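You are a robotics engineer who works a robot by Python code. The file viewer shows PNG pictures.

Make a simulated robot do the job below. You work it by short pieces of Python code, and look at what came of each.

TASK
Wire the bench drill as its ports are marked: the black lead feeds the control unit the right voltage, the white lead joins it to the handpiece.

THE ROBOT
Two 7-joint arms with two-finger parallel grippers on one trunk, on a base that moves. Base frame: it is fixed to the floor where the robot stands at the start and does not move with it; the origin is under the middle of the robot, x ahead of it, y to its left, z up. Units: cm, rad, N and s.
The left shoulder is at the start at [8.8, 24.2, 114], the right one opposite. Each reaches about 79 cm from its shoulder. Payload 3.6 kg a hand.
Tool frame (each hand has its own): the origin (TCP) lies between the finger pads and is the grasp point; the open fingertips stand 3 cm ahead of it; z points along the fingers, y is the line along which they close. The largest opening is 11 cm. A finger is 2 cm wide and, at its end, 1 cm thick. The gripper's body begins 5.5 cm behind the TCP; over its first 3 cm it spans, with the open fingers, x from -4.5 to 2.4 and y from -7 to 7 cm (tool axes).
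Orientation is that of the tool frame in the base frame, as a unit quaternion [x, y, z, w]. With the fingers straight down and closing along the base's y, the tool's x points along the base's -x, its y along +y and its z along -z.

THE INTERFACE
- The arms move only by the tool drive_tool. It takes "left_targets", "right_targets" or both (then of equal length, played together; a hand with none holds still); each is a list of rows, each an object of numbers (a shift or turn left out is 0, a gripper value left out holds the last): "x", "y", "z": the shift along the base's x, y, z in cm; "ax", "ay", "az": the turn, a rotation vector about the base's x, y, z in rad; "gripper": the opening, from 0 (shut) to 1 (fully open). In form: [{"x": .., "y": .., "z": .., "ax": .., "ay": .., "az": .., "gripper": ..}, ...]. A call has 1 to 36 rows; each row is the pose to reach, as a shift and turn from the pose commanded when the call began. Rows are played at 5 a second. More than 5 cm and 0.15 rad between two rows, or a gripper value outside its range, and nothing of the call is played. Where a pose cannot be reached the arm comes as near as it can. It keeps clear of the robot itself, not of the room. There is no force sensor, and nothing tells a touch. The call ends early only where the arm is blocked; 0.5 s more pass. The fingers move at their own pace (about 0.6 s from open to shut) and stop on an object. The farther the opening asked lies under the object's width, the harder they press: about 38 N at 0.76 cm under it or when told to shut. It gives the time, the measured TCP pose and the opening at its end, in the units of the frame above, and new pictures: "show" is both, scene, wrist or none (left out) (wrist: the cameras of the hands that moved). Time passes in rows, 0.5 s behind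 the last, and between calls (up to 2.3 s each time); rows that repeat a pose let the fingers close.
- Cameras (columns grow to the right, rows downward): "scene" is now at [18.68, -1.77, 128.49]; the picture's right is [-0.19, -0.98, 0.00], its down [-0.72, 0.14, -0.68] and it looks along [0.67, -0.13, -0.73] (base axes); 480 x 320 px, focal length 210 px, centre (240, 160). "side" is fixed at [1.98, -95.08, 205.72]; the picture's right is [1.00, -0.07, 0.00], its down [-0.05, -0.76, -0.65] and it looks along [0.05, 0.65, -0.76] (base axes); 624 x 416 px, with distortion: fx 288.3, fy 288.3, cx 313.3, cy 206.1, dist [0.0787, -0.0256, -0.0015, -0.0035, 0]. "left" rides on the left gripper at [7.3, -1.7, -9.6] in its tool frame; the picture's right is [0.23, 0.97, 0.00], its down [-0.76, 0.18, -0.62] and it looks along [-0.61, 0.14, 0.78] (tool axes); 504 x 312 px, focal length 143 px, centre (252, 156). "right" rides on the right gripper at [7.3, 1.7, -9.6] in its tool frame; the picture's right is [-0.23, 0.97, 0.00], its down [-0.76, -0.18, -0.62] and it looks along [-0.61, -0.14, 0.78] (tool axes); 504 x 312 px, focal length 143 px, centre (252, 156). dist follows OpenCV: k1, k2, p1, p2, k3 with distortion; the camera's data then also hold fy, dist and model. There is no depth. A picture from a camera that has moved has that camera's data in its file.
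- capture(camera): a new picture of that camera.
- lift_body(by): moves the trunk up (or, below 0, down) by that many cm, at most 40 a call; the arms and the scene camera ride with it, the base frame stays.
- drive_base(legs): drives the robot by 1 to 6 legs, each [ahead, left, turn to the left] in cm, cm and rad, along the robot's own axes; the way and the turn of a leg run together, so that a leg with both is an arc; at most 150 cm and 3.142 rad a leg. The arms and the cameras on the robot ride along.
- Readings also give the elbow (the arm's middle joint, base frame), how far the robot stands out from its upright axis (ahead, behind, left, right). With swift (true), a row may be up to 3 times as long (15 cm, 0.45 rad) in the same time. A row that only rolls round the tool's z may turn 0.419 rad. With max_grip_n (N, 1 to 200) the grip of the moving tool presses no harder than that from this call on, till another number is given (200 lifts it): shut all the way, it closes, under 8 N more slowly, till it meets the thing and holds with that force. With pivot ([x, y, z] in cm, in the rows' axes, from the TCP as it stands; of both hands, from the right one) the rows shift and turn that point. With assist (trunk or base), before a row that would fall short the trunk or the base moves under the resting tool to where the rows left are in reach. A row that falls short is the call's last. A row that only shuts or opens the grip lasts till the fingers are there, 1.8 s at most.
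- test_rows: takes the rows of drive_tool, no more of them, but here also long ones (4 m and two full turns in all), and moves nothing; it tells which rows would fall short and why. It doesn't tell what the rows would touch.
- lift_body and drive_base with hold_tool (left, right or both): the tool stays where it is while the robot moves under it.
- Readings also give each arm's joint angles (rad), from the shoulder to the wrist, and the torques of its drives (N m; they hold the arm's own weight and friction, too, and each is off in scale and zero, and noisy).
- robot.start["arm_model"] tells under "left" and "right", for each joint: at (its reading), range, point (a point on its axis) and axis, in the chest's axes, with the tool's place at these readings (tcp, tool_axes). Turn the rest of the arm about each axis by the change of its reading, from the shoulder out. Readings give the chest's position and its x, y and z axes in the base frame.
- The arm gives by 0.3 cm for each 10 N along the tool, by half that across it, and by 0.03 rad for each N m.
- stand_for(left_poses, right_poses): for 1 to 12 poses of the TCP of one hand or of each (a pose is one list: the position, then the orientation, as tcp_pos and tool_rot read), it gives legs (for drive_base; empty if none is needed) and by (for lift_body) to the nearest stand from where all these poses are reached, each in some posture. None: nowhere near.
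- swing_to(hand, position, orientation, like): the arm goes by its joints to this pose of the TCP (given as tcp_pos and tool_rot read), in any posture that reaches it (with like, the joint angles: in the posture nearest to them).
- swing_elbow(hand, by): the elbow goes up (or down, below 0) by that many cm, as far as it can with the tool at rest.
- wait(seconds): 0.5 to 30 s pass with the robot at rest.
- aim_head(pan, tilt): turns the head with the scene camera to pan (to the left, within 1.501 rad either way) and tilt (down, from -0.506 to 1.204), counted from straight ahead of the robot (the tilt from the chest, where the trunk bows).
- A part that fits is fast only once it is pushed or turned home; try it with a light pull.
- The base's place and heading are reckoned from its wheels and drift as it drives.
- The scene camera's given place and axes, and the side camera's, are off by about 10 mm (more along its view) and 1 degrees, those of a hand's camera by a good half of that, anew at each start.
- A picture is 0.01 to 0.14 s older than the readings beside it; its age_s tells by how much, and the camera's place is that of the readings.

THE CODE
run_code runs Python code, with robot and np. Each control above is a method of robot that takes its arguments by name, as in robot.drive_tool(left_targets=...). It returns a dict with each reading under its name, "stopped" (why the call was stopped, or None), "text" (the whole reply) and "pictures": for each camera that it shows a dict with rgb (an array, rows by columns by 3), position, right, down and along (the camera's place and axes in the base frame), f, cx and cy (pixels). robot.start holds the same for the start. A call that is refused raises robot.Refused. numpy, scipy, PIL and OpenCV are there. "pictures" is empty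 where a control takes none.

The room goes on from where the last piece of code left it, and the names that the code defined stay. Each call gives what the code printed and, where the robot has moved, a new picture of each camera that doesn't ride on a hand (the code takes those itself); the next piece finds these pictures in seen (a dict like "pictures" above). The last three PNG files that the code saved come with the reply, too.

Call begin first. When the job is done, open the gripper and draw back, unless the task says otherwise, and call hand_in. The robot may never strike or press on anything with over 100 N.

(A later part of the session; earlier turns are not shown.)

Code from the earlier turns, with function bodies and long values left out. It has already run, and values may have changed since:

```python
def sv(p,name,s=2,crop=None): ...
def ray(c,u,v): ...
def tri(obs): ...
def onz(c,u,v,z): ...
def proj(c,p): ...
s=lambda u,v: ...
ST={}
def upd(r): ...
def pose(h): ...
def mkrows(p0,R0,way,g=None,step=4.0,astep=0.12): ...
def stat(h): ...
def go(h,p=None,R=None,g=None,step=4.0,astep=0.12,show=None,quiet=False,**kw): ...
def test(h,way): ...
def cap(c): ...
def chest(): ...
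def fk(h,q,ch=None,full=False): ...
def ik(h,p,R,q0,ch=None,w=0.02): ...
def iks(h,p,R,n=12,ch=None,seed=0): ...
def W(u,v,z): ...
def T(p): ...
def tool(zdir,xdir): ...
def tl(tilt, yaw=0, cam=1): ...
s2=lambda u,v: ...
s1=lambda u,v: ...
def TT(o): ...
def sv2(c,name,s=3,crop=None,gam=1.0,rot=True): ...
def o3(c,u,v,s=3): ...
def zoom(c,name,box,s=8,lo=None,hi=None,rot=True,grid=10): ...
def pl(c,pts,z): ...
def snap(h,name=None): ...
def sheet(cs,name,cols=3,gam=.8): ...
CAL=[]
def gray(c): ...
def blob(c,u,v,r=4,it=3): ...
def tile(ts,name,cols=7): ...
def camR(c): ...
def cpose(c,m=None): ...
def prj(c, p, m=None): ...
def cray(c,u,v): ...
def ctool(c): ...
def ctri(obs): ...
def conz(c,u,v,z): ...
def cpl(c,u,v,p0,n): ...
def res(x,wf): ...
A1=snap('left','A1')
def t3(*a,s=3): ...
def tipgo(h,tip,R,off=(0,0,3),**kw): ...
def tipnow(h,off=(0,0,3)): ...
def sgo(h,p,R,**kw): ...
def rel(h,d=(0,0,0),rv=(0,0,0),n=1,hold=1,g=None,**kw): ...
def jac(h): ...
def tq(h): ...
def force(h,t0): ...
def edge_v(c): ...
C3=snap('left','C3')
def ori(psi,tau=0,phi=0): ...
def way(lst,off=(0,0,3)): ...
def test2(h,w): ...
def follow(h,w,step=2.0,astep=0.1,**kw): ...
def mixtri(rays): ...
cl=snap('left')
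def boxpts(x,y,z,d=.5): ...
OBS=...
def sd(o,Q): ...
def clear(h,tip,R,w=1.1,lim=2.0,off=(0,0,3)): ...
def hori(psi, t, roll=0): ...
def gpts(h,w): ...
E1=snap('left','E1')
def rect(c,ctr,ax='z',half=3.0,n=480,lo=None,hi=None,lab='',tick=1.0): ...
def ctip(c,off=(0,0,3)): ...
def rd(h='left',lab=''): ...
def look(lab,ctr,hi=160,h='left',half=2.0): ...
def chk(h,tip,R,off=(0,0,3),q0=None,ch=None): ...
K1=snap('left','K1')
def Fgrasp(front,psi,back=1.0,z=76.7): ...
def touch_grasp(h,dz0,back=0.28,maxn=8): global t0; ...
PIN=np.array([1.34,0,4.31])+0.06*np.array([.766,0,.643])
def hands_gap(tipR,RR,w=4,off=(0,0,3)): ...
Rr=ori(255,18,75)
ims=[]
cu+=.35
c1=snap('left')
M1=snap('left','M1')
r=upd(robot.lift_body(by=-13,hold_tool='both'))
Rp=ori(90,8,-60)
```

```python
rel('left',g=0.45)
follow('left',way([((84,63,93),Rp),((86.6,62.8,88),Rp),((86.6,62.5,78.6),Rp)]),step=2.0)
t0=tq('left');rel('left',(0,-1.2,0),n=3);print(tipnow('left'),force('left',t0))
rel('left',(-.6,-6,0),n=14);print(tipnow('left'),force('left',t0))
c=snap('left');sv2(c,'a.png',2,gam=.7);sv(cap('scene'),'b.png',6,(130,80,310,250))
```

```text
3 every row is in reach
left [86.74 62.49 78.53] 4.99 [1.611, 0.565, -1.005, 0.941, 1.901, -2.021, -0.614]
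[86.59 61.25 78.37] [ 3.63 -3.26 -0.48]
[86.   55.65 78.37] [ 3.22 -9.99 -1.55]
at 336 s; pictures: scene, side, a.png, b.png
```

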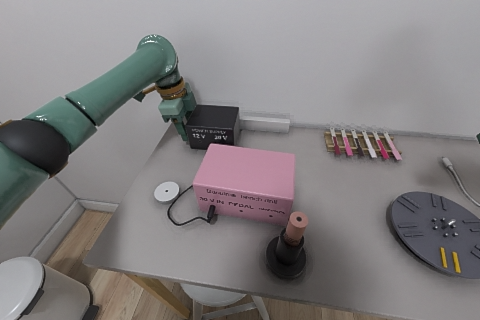

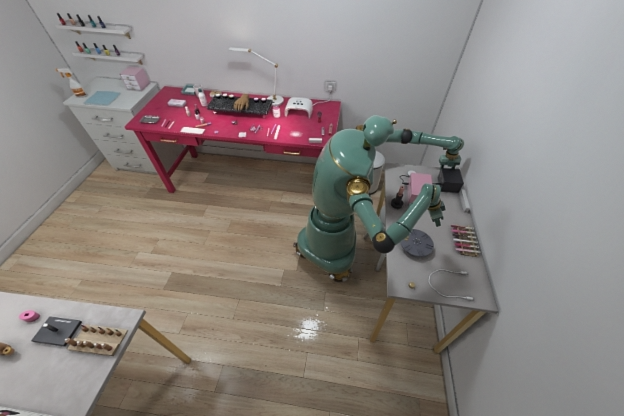

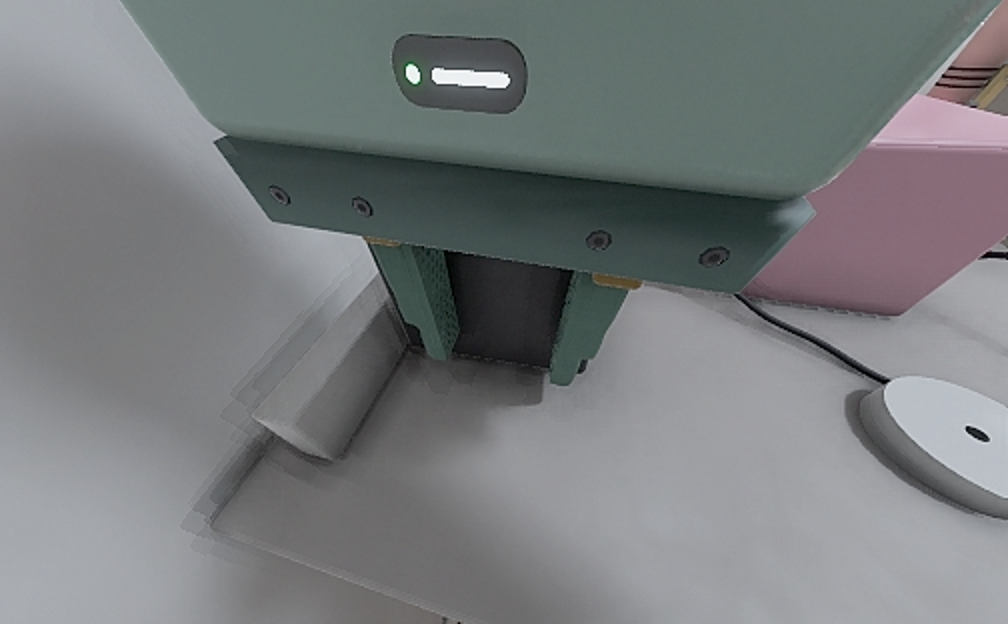

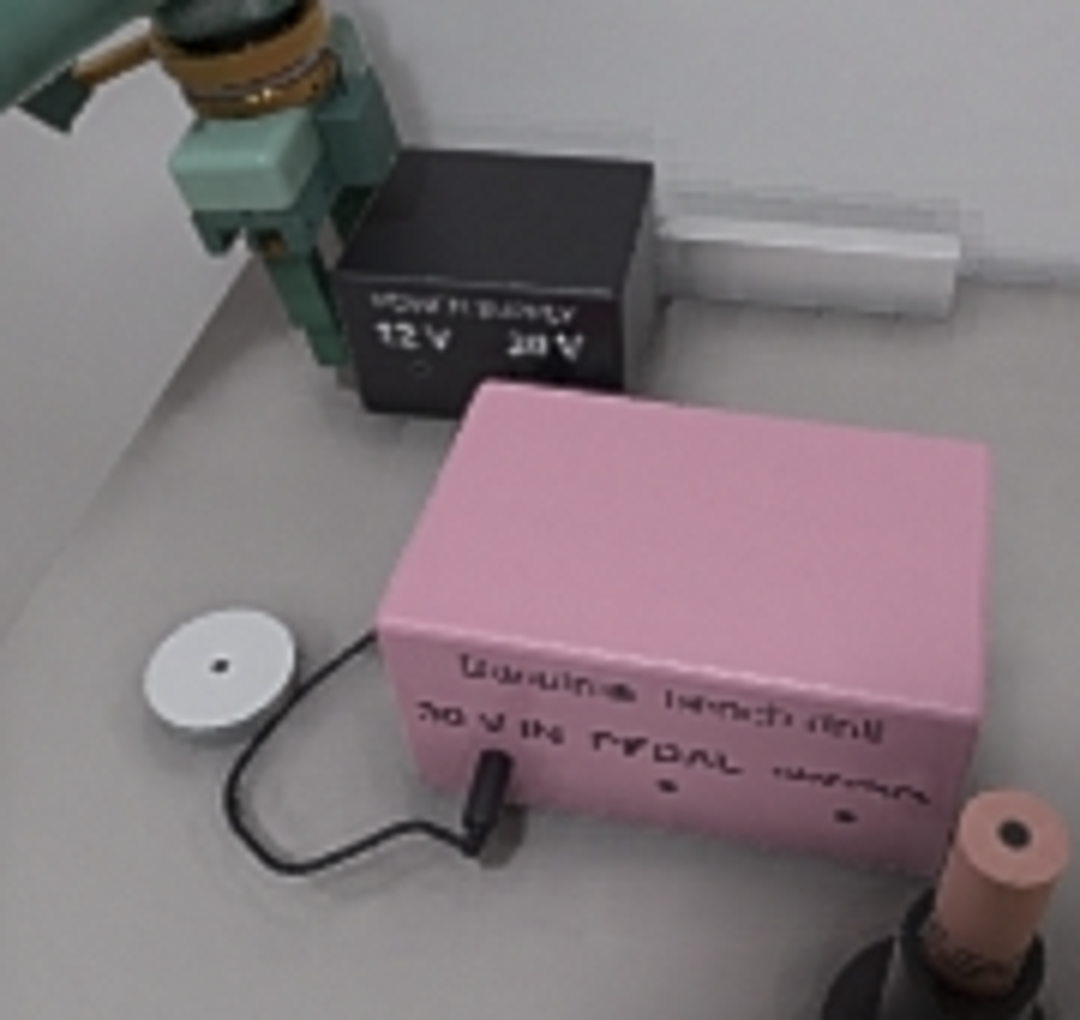

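```python
rel('left',(-.5,-3,0),n=8);print(tipnow('left'),force('left',t0))
rel('left',(-.5,-2.9,0),n=8);print(tipnow('left'),force('left',t0))
rel('left',(0,1.2,0),n=2);rel('left',(0,0,12),n=5)
follow('left',way([((81,46,93),tl(5,-90,-1))]),step=2);rel('left',g=1,hold=2)
N1=snap('left','N1');sv2(N1,'a.png',3,gam=.6);tile([rect(N1,(84,42,84.1),half=11,n=800,tick=2)],'b.png',1)
```

```text
[85.55 52.77 78.45] [  4.63 -12.19  -1.13]
[85.18 49.69 78.47] [  4.5  -11.59  -1.12]
1 every row is in reach
left [80.98 45.99 92.94] 5.01 [1.953, 0.396, -1.244, 1.185, 2.421, -2.353, 0.115]
at 345 s; pictures: scene, side, a.png, b.png
```

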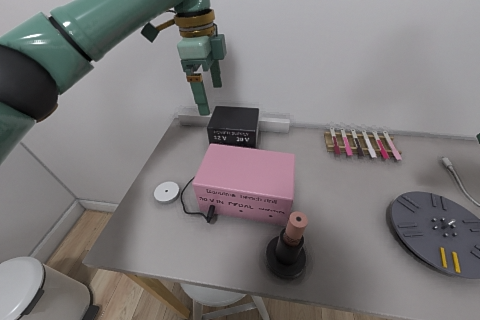

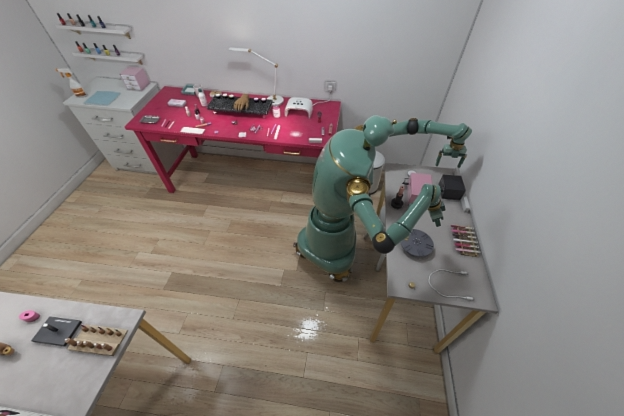

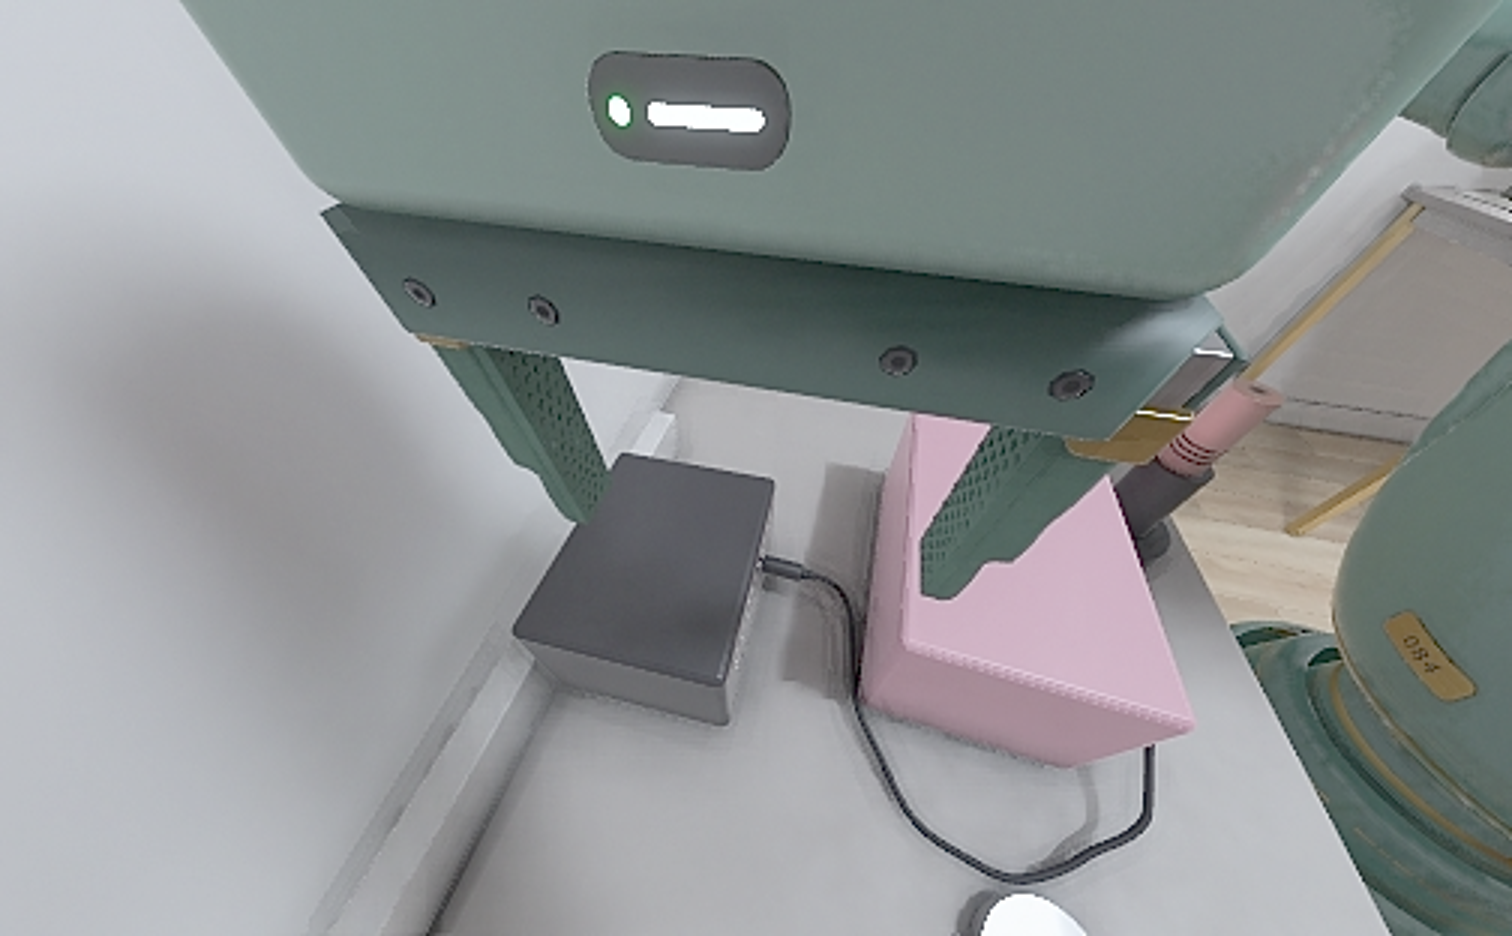

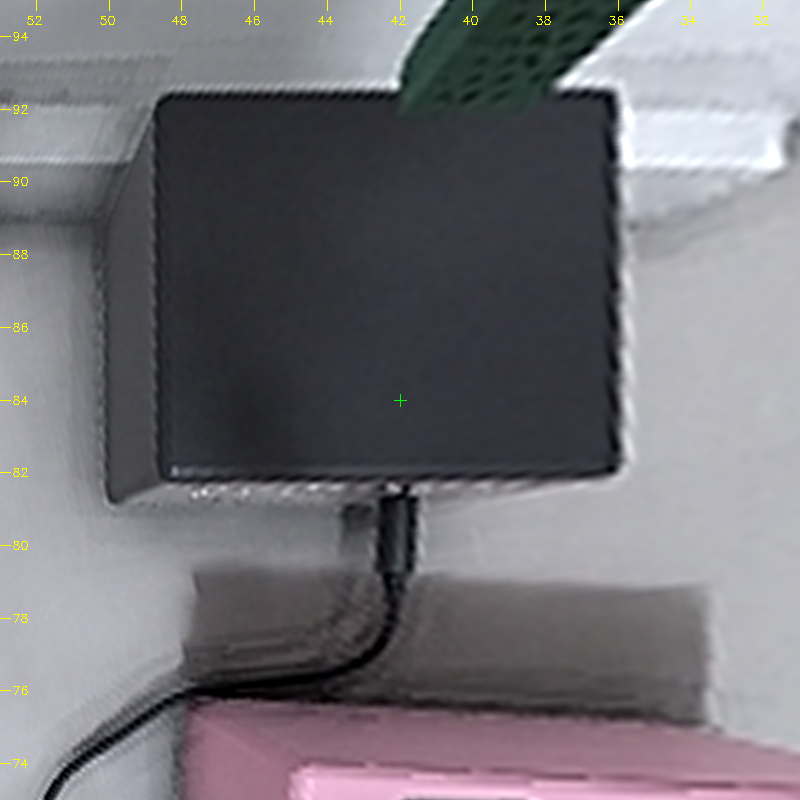

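```python
tile([rect(A1,(84,42,84.1),half=11,n=700,tick=2),rect(N1,(84,42,84.1),half=11,n=700,tick=2)],'a.png',2)
print('table back edge / wall',[T(conz(C3,u/3,v/3,76.05)) for u,v in[(1300,574),(1400,600)]],T(conz(cl,500/3,530/3,76.05)))
print('trunk top front',t3((E1,1298,128),(C3,1246,566-8)),t3((E1,1298,128),(N1,673,415)))
zoom(C3,'b.png',(390,165,440,215),14);zoom(E1,'c.png',(55,230,125,290),12);
```

```text
table back edge / wall [array([99.52, 17.63, 76.05]), array([98.46, 12.43, 76.05])] [96.26 65.07 76.05]
trunk top front (array([64.76, 56.89, 94.05]), 81.8) (array([ 79.12,  54.45, 105.33]), 99.5)
at 345 s; pictures: a.png, b.png, c.png
```

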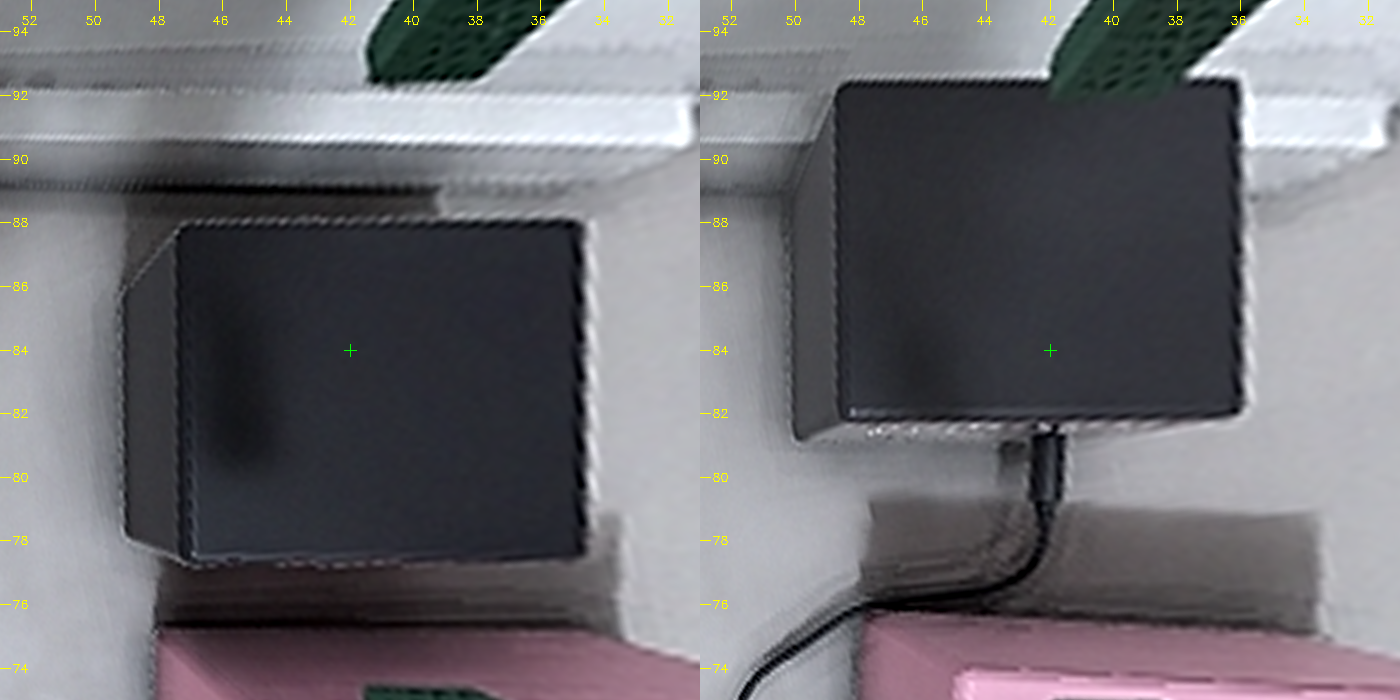

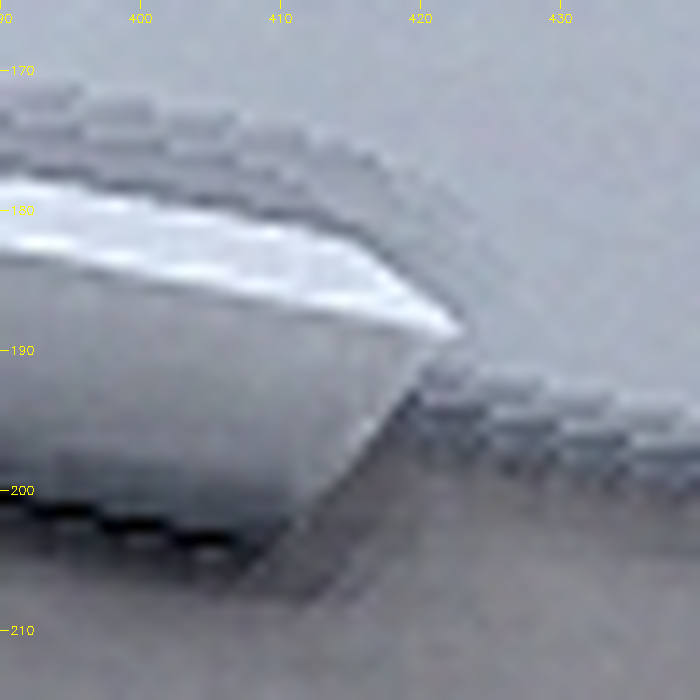

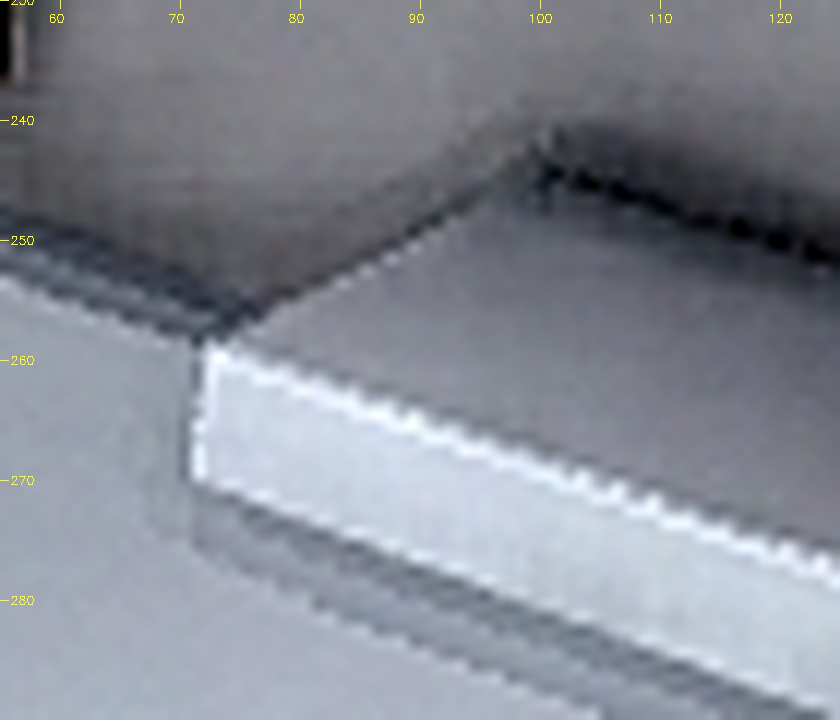

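```python
print(t3((E1,72,258.5),(C3,423,188.5),(N1,673/3,415/3),s=1),t3((E1,71,270),(C3,415,181.5),(N1,660/3,412/3),s=1))
OBS['psu']=('b',(81.85,92.5),(35.95,48.7),(76,84.15));OBS['pink']=('b',(61.4,74.4),(26.9,46),(76,85.95));OBS['wall']=('b',(95.0,110),(-100,150),(0,250));OBS['trunk']=('b',(92.55,96),(24.5,63),(76,80.3))
for Rr_ in (ori(90,14,0),ori(270,14,0)):
  for w in(0,):
    print(clear('left',(94.0,42.3,83),Rr_,w,lim=3));chk('left',(94,42.3,83),Rr_)
print(clear('left',(87.2,42.3,82.5),ori(90),10.96,lim=3));chk('left',(87.2,42.3,82.5),ori(90));
```

```text
(array([92.72, 26.83, 79.76]), 1.1) (array([93.79, 27.65, 80.32]), 0.7)
[(-2.09, 'body', 'wall'), (-0.17, 'fing', 'wall'), (0.17, 'wrist', 'wall'), (0.18, 'fing', 'psu'), (2.46, 'fing', 'trunk')]
(94, 42.3, 83) [ 1.92 -0.11 -1.54  0.23  1.95 -1.63 -0.73] 0.11 0.005 elbow [ 60.41  49.37 103.5 ]
[(-2.09, 'body', 'wall'), (-0.17, 'fing', 'wall'), (-0.02, 'cam', 'wall'), (0.17, 'wrist', 'wall'), (0.18, 'fing', 'psu'), (2.46, 'fing', 'trunk')]
(94, 42.3, 83) [ 1.93 -0.13 -1.63  0.19  2.05 -1.62  2.39] 0.1 0.005 elbow [ 60.28  48.8  103.52]
[(0.13, 'fing', 'psu'), (0.62, 'fing', 'wall'), (2.2, 'fing', 'trunk'), (2.5, 'body', 'wall')]
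(87.2, 42.3, 82.5) [ 1.86  0.06 -1.34  0.6   2.05 -2.06 -0.34] 0.01 0.0 elbow [ 61.05  54.53 102.23]
at 345 s; pictures: none, as the robot has not moved
```

```python
Rr_=tl(15,0,-1);print(clear('left',(88.3,42.3,84.5),Rr_,6,lim=3))
follow('left',way([((84,43,92),tl(10,-45,-1)),((88.3,42.3,88),Rr_)]),step=2);rel('left',g=0.55,hold=2)
follow('left',way([((88.3,42.3,85.3),Rr_)]),step=1);t0=tq('left')
for i in range(16):
    rel('left',(0,0,-.15));F=force('left',t0);print(tipnow('left'),F)
    if F[2]<-24: break
Q0=snap('left')
```

```text
[(0.09, 'fing', 'psu')]
2 every row is in reach
left [88.31 42.26 88.18] 10.99 [1.981, 0.264, -1.496, 1.058, 1.983, -1.831, 1.375]
1 every row is in reach
left [88.36 42.4  85.24] 6.02 [1.929, 0.279, -1.501, 1.086, 1.925, -1.775, 1.363]
[88.36 42.34 85.  ] [-0.83  0.49 -0.49]
[88.28 42.36 84.92] [-1.56  0.72 -0.08]
[88.18 42.25 84.67] [-0.79  0.51 -0.72]
[88.19 42.28 84.67] [ 1.8   0.67 -2.53]
[88.2  42.29 84.66] [-0.89  0.58 -4.73]
[88.2  42.29 84.67] [ 1.3  -1.02 -9.67]
[88.2  42.29 84.66] [  0.44  -0.59 -11.83]
[88.2  42.29 84.66] [ -2.05  -0.13 -14.7 ]
[88.2  42.29 84.66] [ -2.34  -0.49 -18.47]
[88.19 42.29 84.66] [ -0.61  -1.29 -20.92]
[88.2  42.29 84.66] [ -2.96  -0.58 -23.86]
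[88.19 42.28 84.66] [ -2.88  -0.83 -25.64]
at 357 s; pictures: scene, side
```

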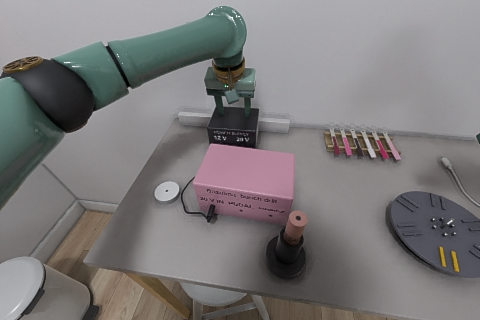

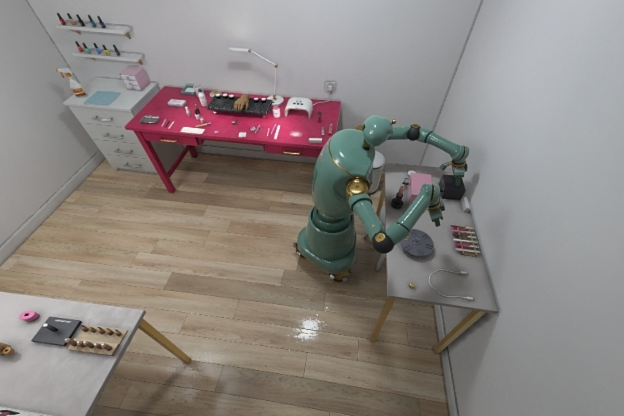

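```python
ims=[rect(Q0,(82,42,84.3),half=5)]
for i in range(5):
    rel('left',(-.4,-.12,0),n=2);c=snap('left');print(tipnow('left'),force('left',t0));ims.append(rect(c,(82,42,84.3),half=5))
tile(ims,'a.png',3)
```

```text
[88.19 42.29 84.67] [-13.31   0.03 -26.66]
[88.   42.32 84.78] [-19.45  -0.01 -26.42]
[87.76 42.04 84.86] [-16.97  -2.61 -26.88]
[87.15 41.94 84.75] [-10.09  -2.51 -26.6 ]
[86.78 41.89 84.84] [-16.97  -2.53 -26.67]
at 361 s; pictures: scene, side, a.png
```

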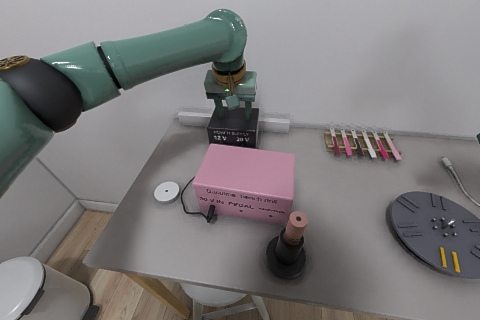

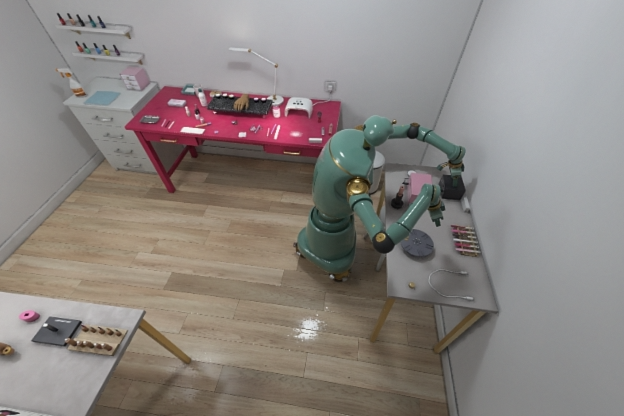

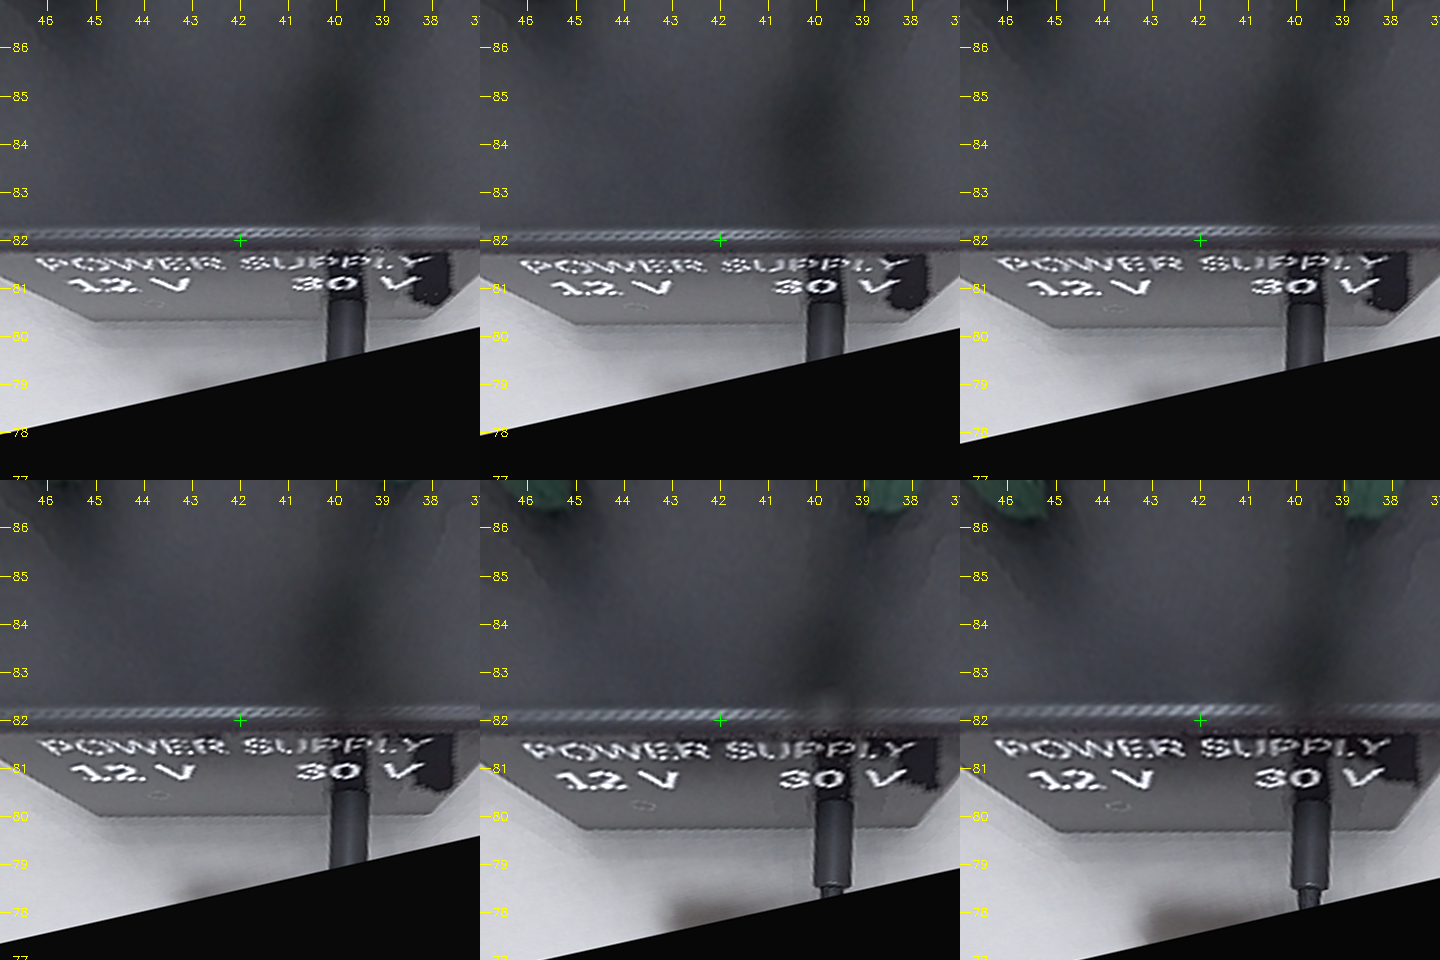

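```python
rel('left',(.5,0,.8),n=2);rel('left',(0,0,5),n=3);rel('left',g=.45)
follow('left',way([((85,48,91),tl(10,-45,-1)),((86.6,51.2,89),Rp)]),step=2)
follow('left',way([((86.6,51.0,78.8),Rp)]),step=2);t0=tq('left')
rel('left',(0,-1.1,0),n=3);print(tipnow('left'),force('left',t0))
for i in range(8):
    rel('left',(0,-.3,0));print(tipnow('left'),force('left',t0))
    if tipnow('left')[1]<48.65: break
rel('left',(0,1.4,0),n=2);rel('left',(0,0,12),n=5)
follow('left',way([((81,46,93),tl(5,-90,-1))]),step=2);rel('left',g=1,hold=2)
N2=snap('left','N2');tile([rect(A1,(84,42,84.1),half=11,n=700,tick=2),rect(N2,(84,42,84.1),half=11,n=700,tick=2)],'a.png',2);sv2(N2,'b.png',2,gam=.7)
```

```text
2 every row is in reach
left [86.73 51.22 88.96] 4.94 [1.854, 0.391, -1.143, 0.951, 2.142, -2.201, -0.264]
1 every row is in reach
left [86.43 51.09 78.68] 4.94 [1.642, 0.426, -1.121, 1.04, 1.911, -1.969, -0.382]
[86.49 49.93 78.84] [-0.4   0.34  0.16]
[86.44 49.81 78.82] [-0.89 -2.38  1.03]
[86.46 49.8  78.82] [-0.23 -6.46  0.87]
[86.39 49.53 78.82] [-3.93 -7.64  2.34]
[86.46 49.24 78.82] [-1.67 -8.6   0.82]
[86.52 48.94 78.76] [-0.21 -9.07  0.73]
[86.52 48.56 78.7 ] [-1.38 -8.47  1.19]
1 every row is in reach
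left [80.87 45.95 92.93] 4.94 [1.963, 0.398, -1.264, 1.182, 2.433, -2.339, 0.099]
at 378 s; pictures: scene, side, a.png, b.png
```

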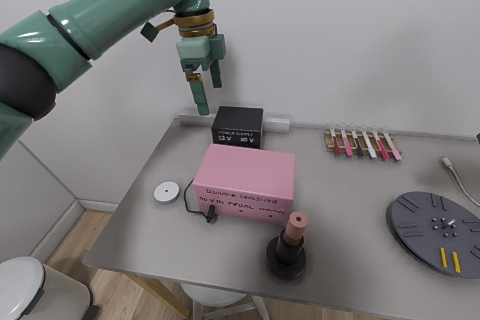

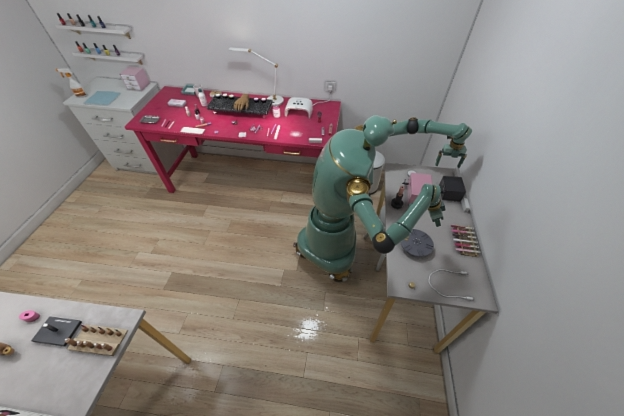

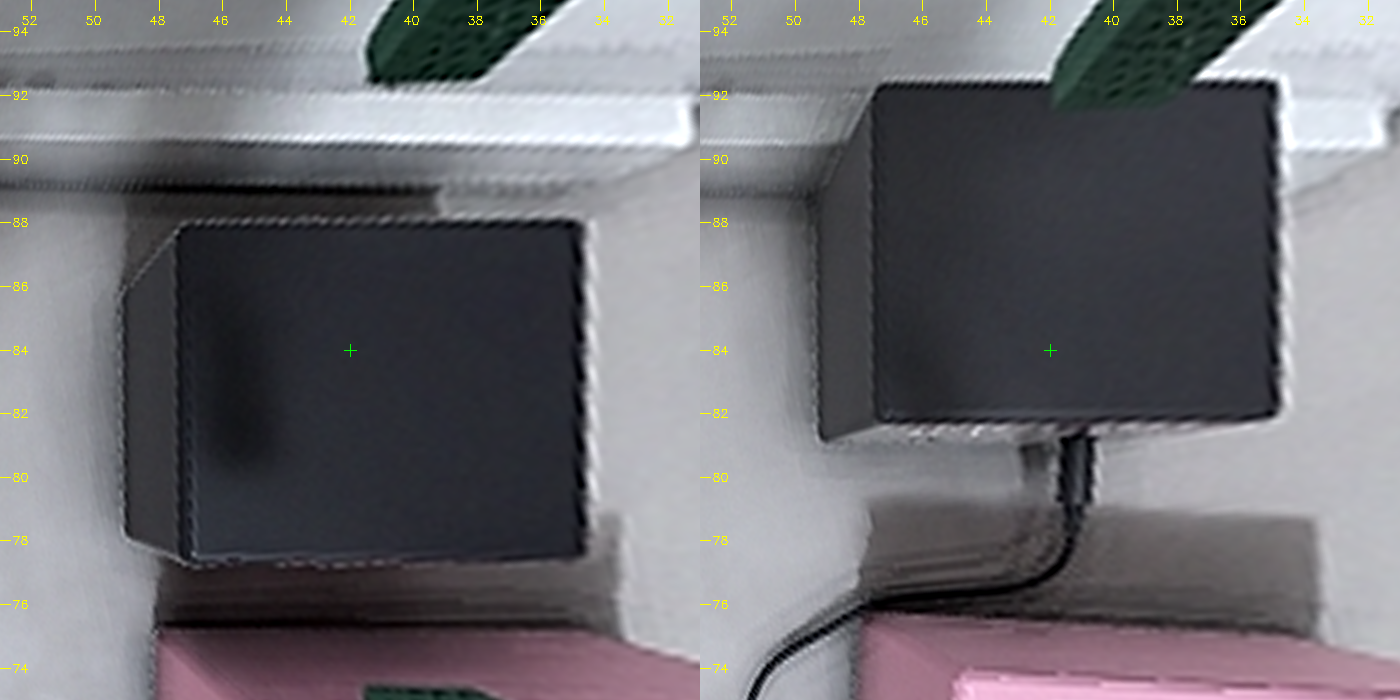

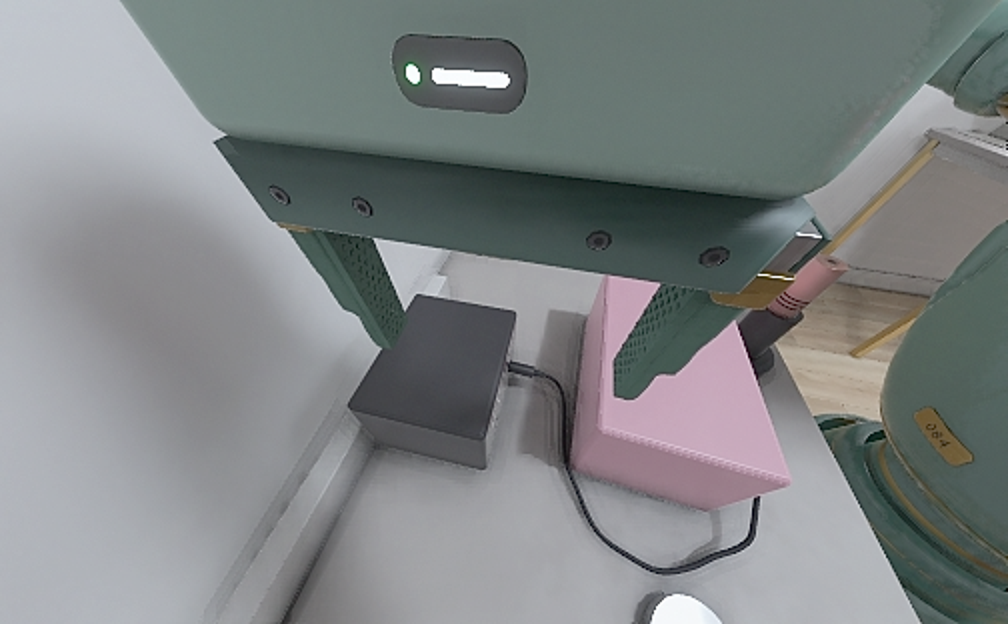

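```python
follow('left',way([((70,46,96),tl(8,-60,-1)),((60,41,95),tl(10,-20,-1))]),step=3)
upd(robot.wait(seconds=.5));U1=snap('left','U1')
follow('left',way([((57,42,88),tl(15,-45,-1))]),step=2)
upd(robot.wait(seconds=.5));U2=snap('left','U2');sv2(U1,'a.png',3,gam=.7);sv2(U2,'b.png',3,gam=.7)
```

```text
2 every row is in reach
left [60.28 41.06 94.89] 10.97 [2.403, 0.611, -1.606, 2.18, 2.456, -1.798, 1.785]
1 every row is in reach
left [56.88 41.75 88.25] 10.97 [2.11, 0.75, -1.503, 2.45, 2.157, -1.717, 1.464]
at 383 s; pictures: scene, side, a.png, b.png
```

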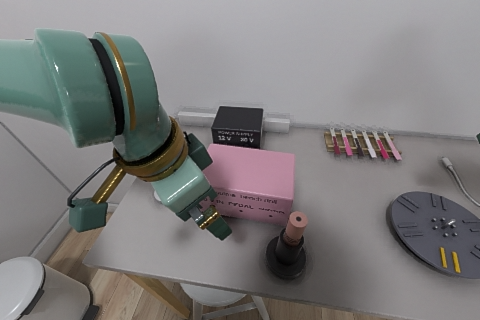

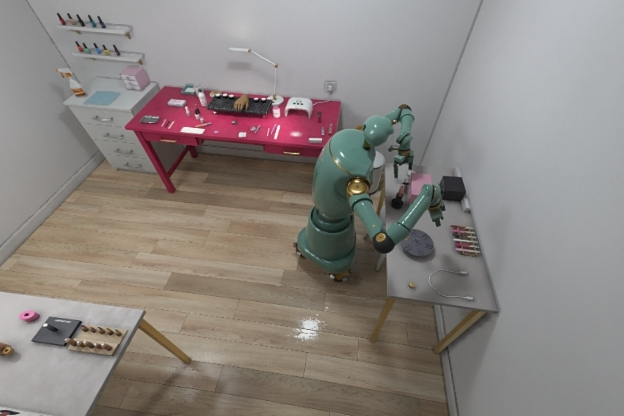

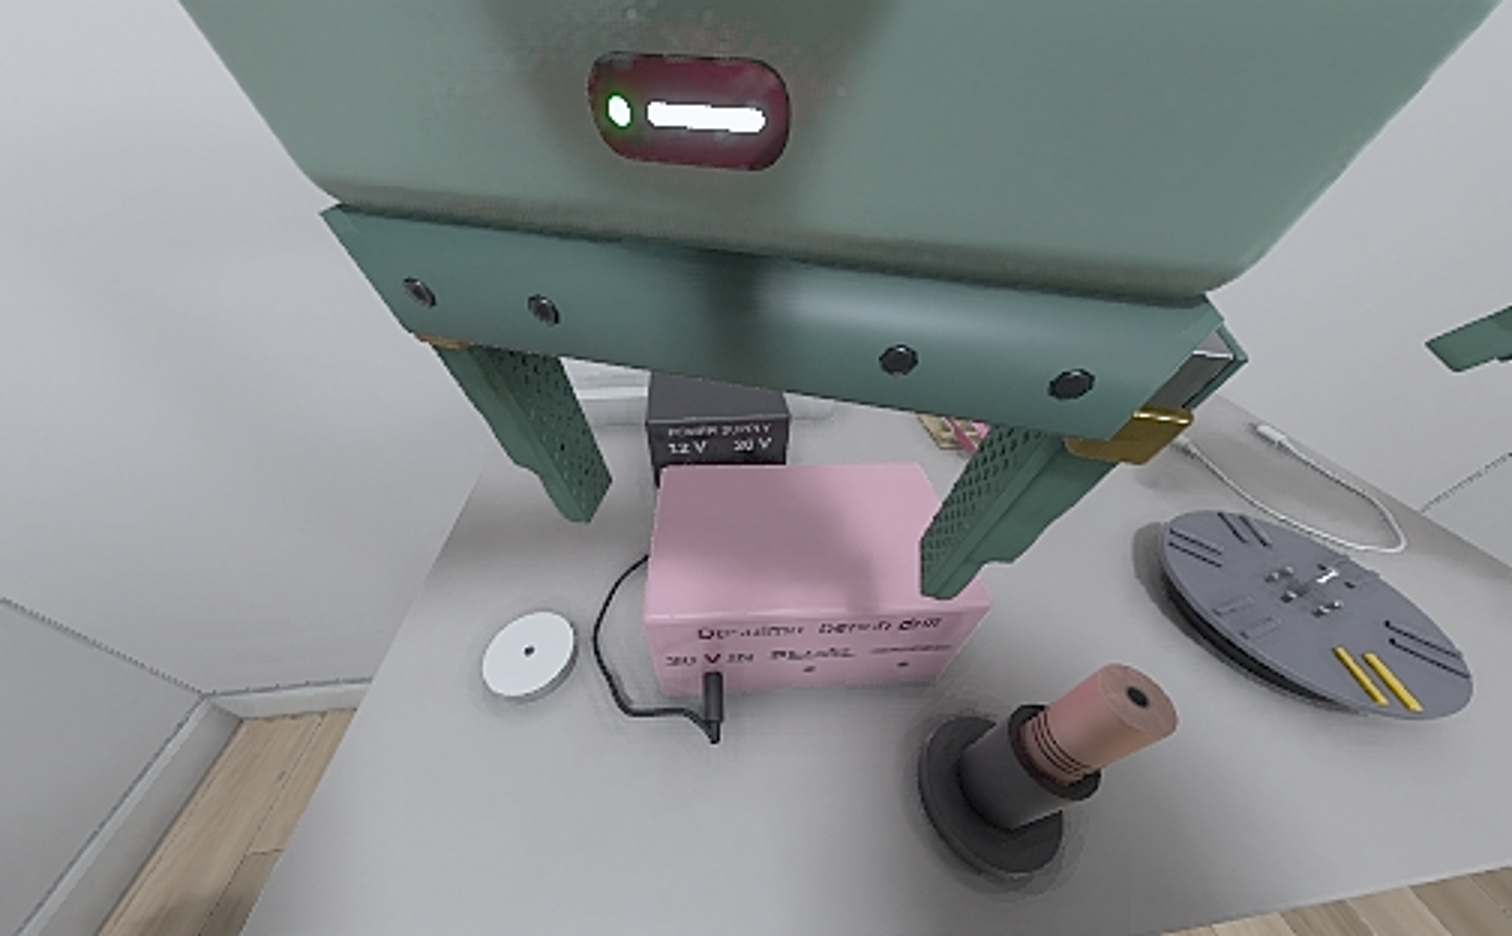

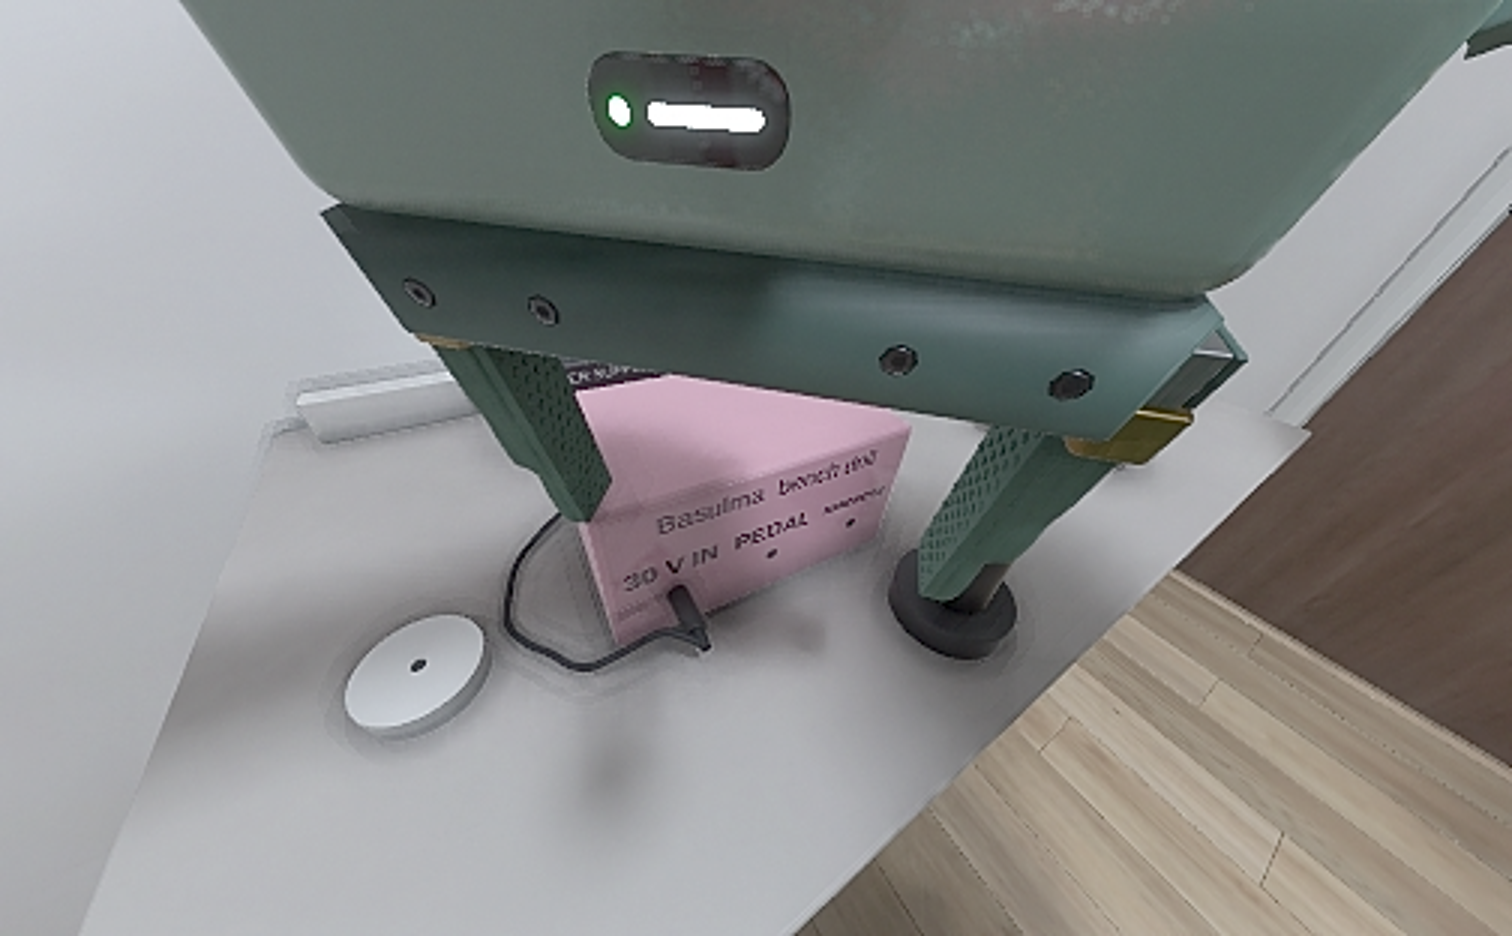

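```python
b=lambda c,u,v,r=3:(c,*blob(c,u/3,v/3,r))
for nm,a in[('p2',[b(U1,810,669),b(U2,772,553)]),('p3',[b(U1,903,664),b(U2,850,523)]),('disc',[b(U1,529,651),b(U2,418,665,4)])]:
    p,e=ctri(a);print(nm,T(p),abs(e).max())
print('hp',T(conz(U1,*blob(U1,1137/3,697/3,7),90.28)))
print('top corners',[T(conz(U1,u/3,v/3,85.8)) for u,v in[(642,617),(990,602),(661,466),(918,463)]])
tile([rect(U1,(55.3,27.8,77.6),half=5),rect(U1,(55.3,27.8,85),half=5),rect(U1,(55.3,27.8,90.28),half=2.5),rect(K1,(55.3,27.8,77.6),half=5),rect(K1,(55.3,27.8,85),half=5),rect(CAL[0],(55.3,27.8,85),half=5)],'a.png',3)
OBS['pink']=('b',(61.5,74.4),(26.9,46),(76,85.95));OBS['psu']=('b',(81.8,92.5),(34.7,47.5),(76,84.2));OBS['bplug']=('b',(58.3,62.3),(42.1,46),(78.6,79.9))
for roll in(20,30,40,50):
    print(roll,[clear('left',(u,30.7+(u<61)*.15,79.25),hori(-4,40,roll),w,off=PIN,lim=2.5) for u,w in((60.3,1.2),(62.4,2.2))])
```

```text
p2 [61.84 36.8  79.26] 0.11976261493094853
p3 [61.51 30.86 79.22] 0.05155372625972632
disc [65.83 54.7  77.37] 0.3893909503583757
hp [55.16 27.69 90.28]
top corners [array([62.74, 46.09, 85.8 ]), array([61.65, 27.74, 85.8 ]), array([74.19, 45.54, 85.8 ]), array([72.94, 27.  , 85.8 ])]
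20 [[(-0.22, 'fing', 'tube'), (0.09, 'body', 'hp'), (0.43, 'fing', 'hp'), (0.86, 'fing', 'stand'), (2.13, 'fing', 'table'), (2.15, 'body', 'tube'), (2.24, 'fing', 'pink')], [(-0.5, 'body', 'hp'), (0.1, 'fing', 'pink'), (0.14, 'fing', 'tube'), (0.79, 'fing', 'hp'), (0.8, 'body', 'tube'), (1.56, 'fing', 'stand'), (1.96, 'fing', 'table')]]
30 [[(0.07, 'fing', 'tube'), (0.72, 'fing', 'hp'), (0.75, 'fing', 'stand'), (1.67, 'body', 'hp'), (1.92, 'fing', 'table'), (2.24, 'fing', 'pink')], [(0.11, 'fing', 'pink'), (0.75, 'fing', 'tube'), (0.85, 'body', 'hp'), (1.4, 'fing', 'hp'), (1.42, 'body', 'tube'), (1.67, 'fing', 'table'), (1.75, 'fing', 'stand')]]
40 [[(0.42, 'fing', 'tube'), (0.61, 'fing', 'stand'), (1.07, 'fing', 'hp'), (1.74, 'fing', 'table'), (2.24, 'fing', 'pink')], [(0.11, 'fing', 'pink'), (1.26, 'fing', 'tube'), (1.42, 'fing', 'table'), (1.82, 'fing', 'stand'), (1.86, 'cam', 'pink'), (1.91, 'fing', 'hp'), (2.1, 'body', 'hp'), (2.16, 'body', 'tube')]]
50 [[(0.43, 'fing', 'stand'), (0.81, 'fing', 'tube'), (1.46, 'fing', 'hp'), (1.6, 'fing', 'table'), (2.25, 'fing', 'pink'), (2.29, 'body', 'table')], [(0.12, 'fing', 'pink'), (0.93, 'cam', 'pink'), (1.22, 'fing', 'table'), (1.54, 'body', 'bplug'), (1.67, 'fing', 'stand'), (1.68, 'fing', 'tube'), (2.29, 'body', 'table'), (2.33, 'fing', 'hp')]]
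at 383 s; pictures: a.png
```

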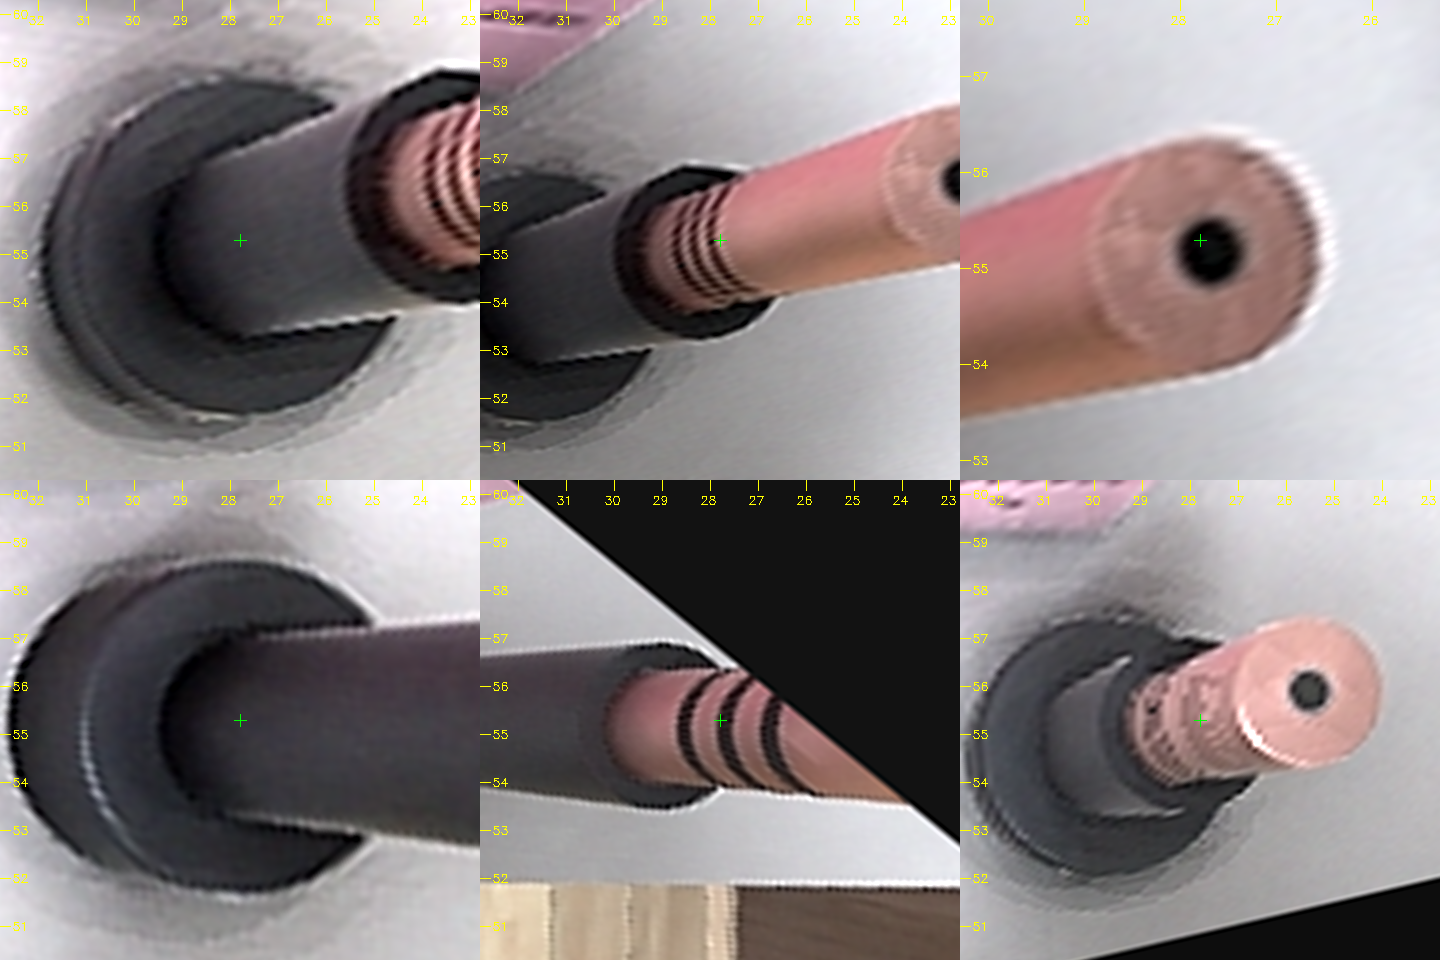

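```python
OBS['tube']=('c',55.2,27.65,1.95,76,84.2);OBS['stand']=('c',55.2,27.65,3.5,76,77.75);OBS['hp']=('c',55.2,27.7,1.25,76,90.3)
follow('left',way([((60,50,98),tl(15,-45,-1)),((66,64,98),tl(25,-50,-1))]),step=3)
follow('right',way([((78,-10,92),ori(180,15,0)),((85,-13.5,83),ori(180,8,0))]),step=3)
upd(robot.wait(seconds=.5));W1=snap('right','W1');sv2(W1,'a.png',3);tile([rect(W1,(85,-13.5,76.6),half=4,n=700)],'b.png',1)
```

```text
2 every row is in reach
left [66.12 64.07 97.78] 10.97 [2.093, 1.379, -1.276, 2.009, 2.512, -1.894, 0.445]
2 every row is in reach
right [ 85.15 -13.58  83.19] 3.9 [1.792, 0.794, -1.25, 0.908, 1.97, -1.927, 0.705]
at 389 s; pictures: scene, side, a.png, b.png
```

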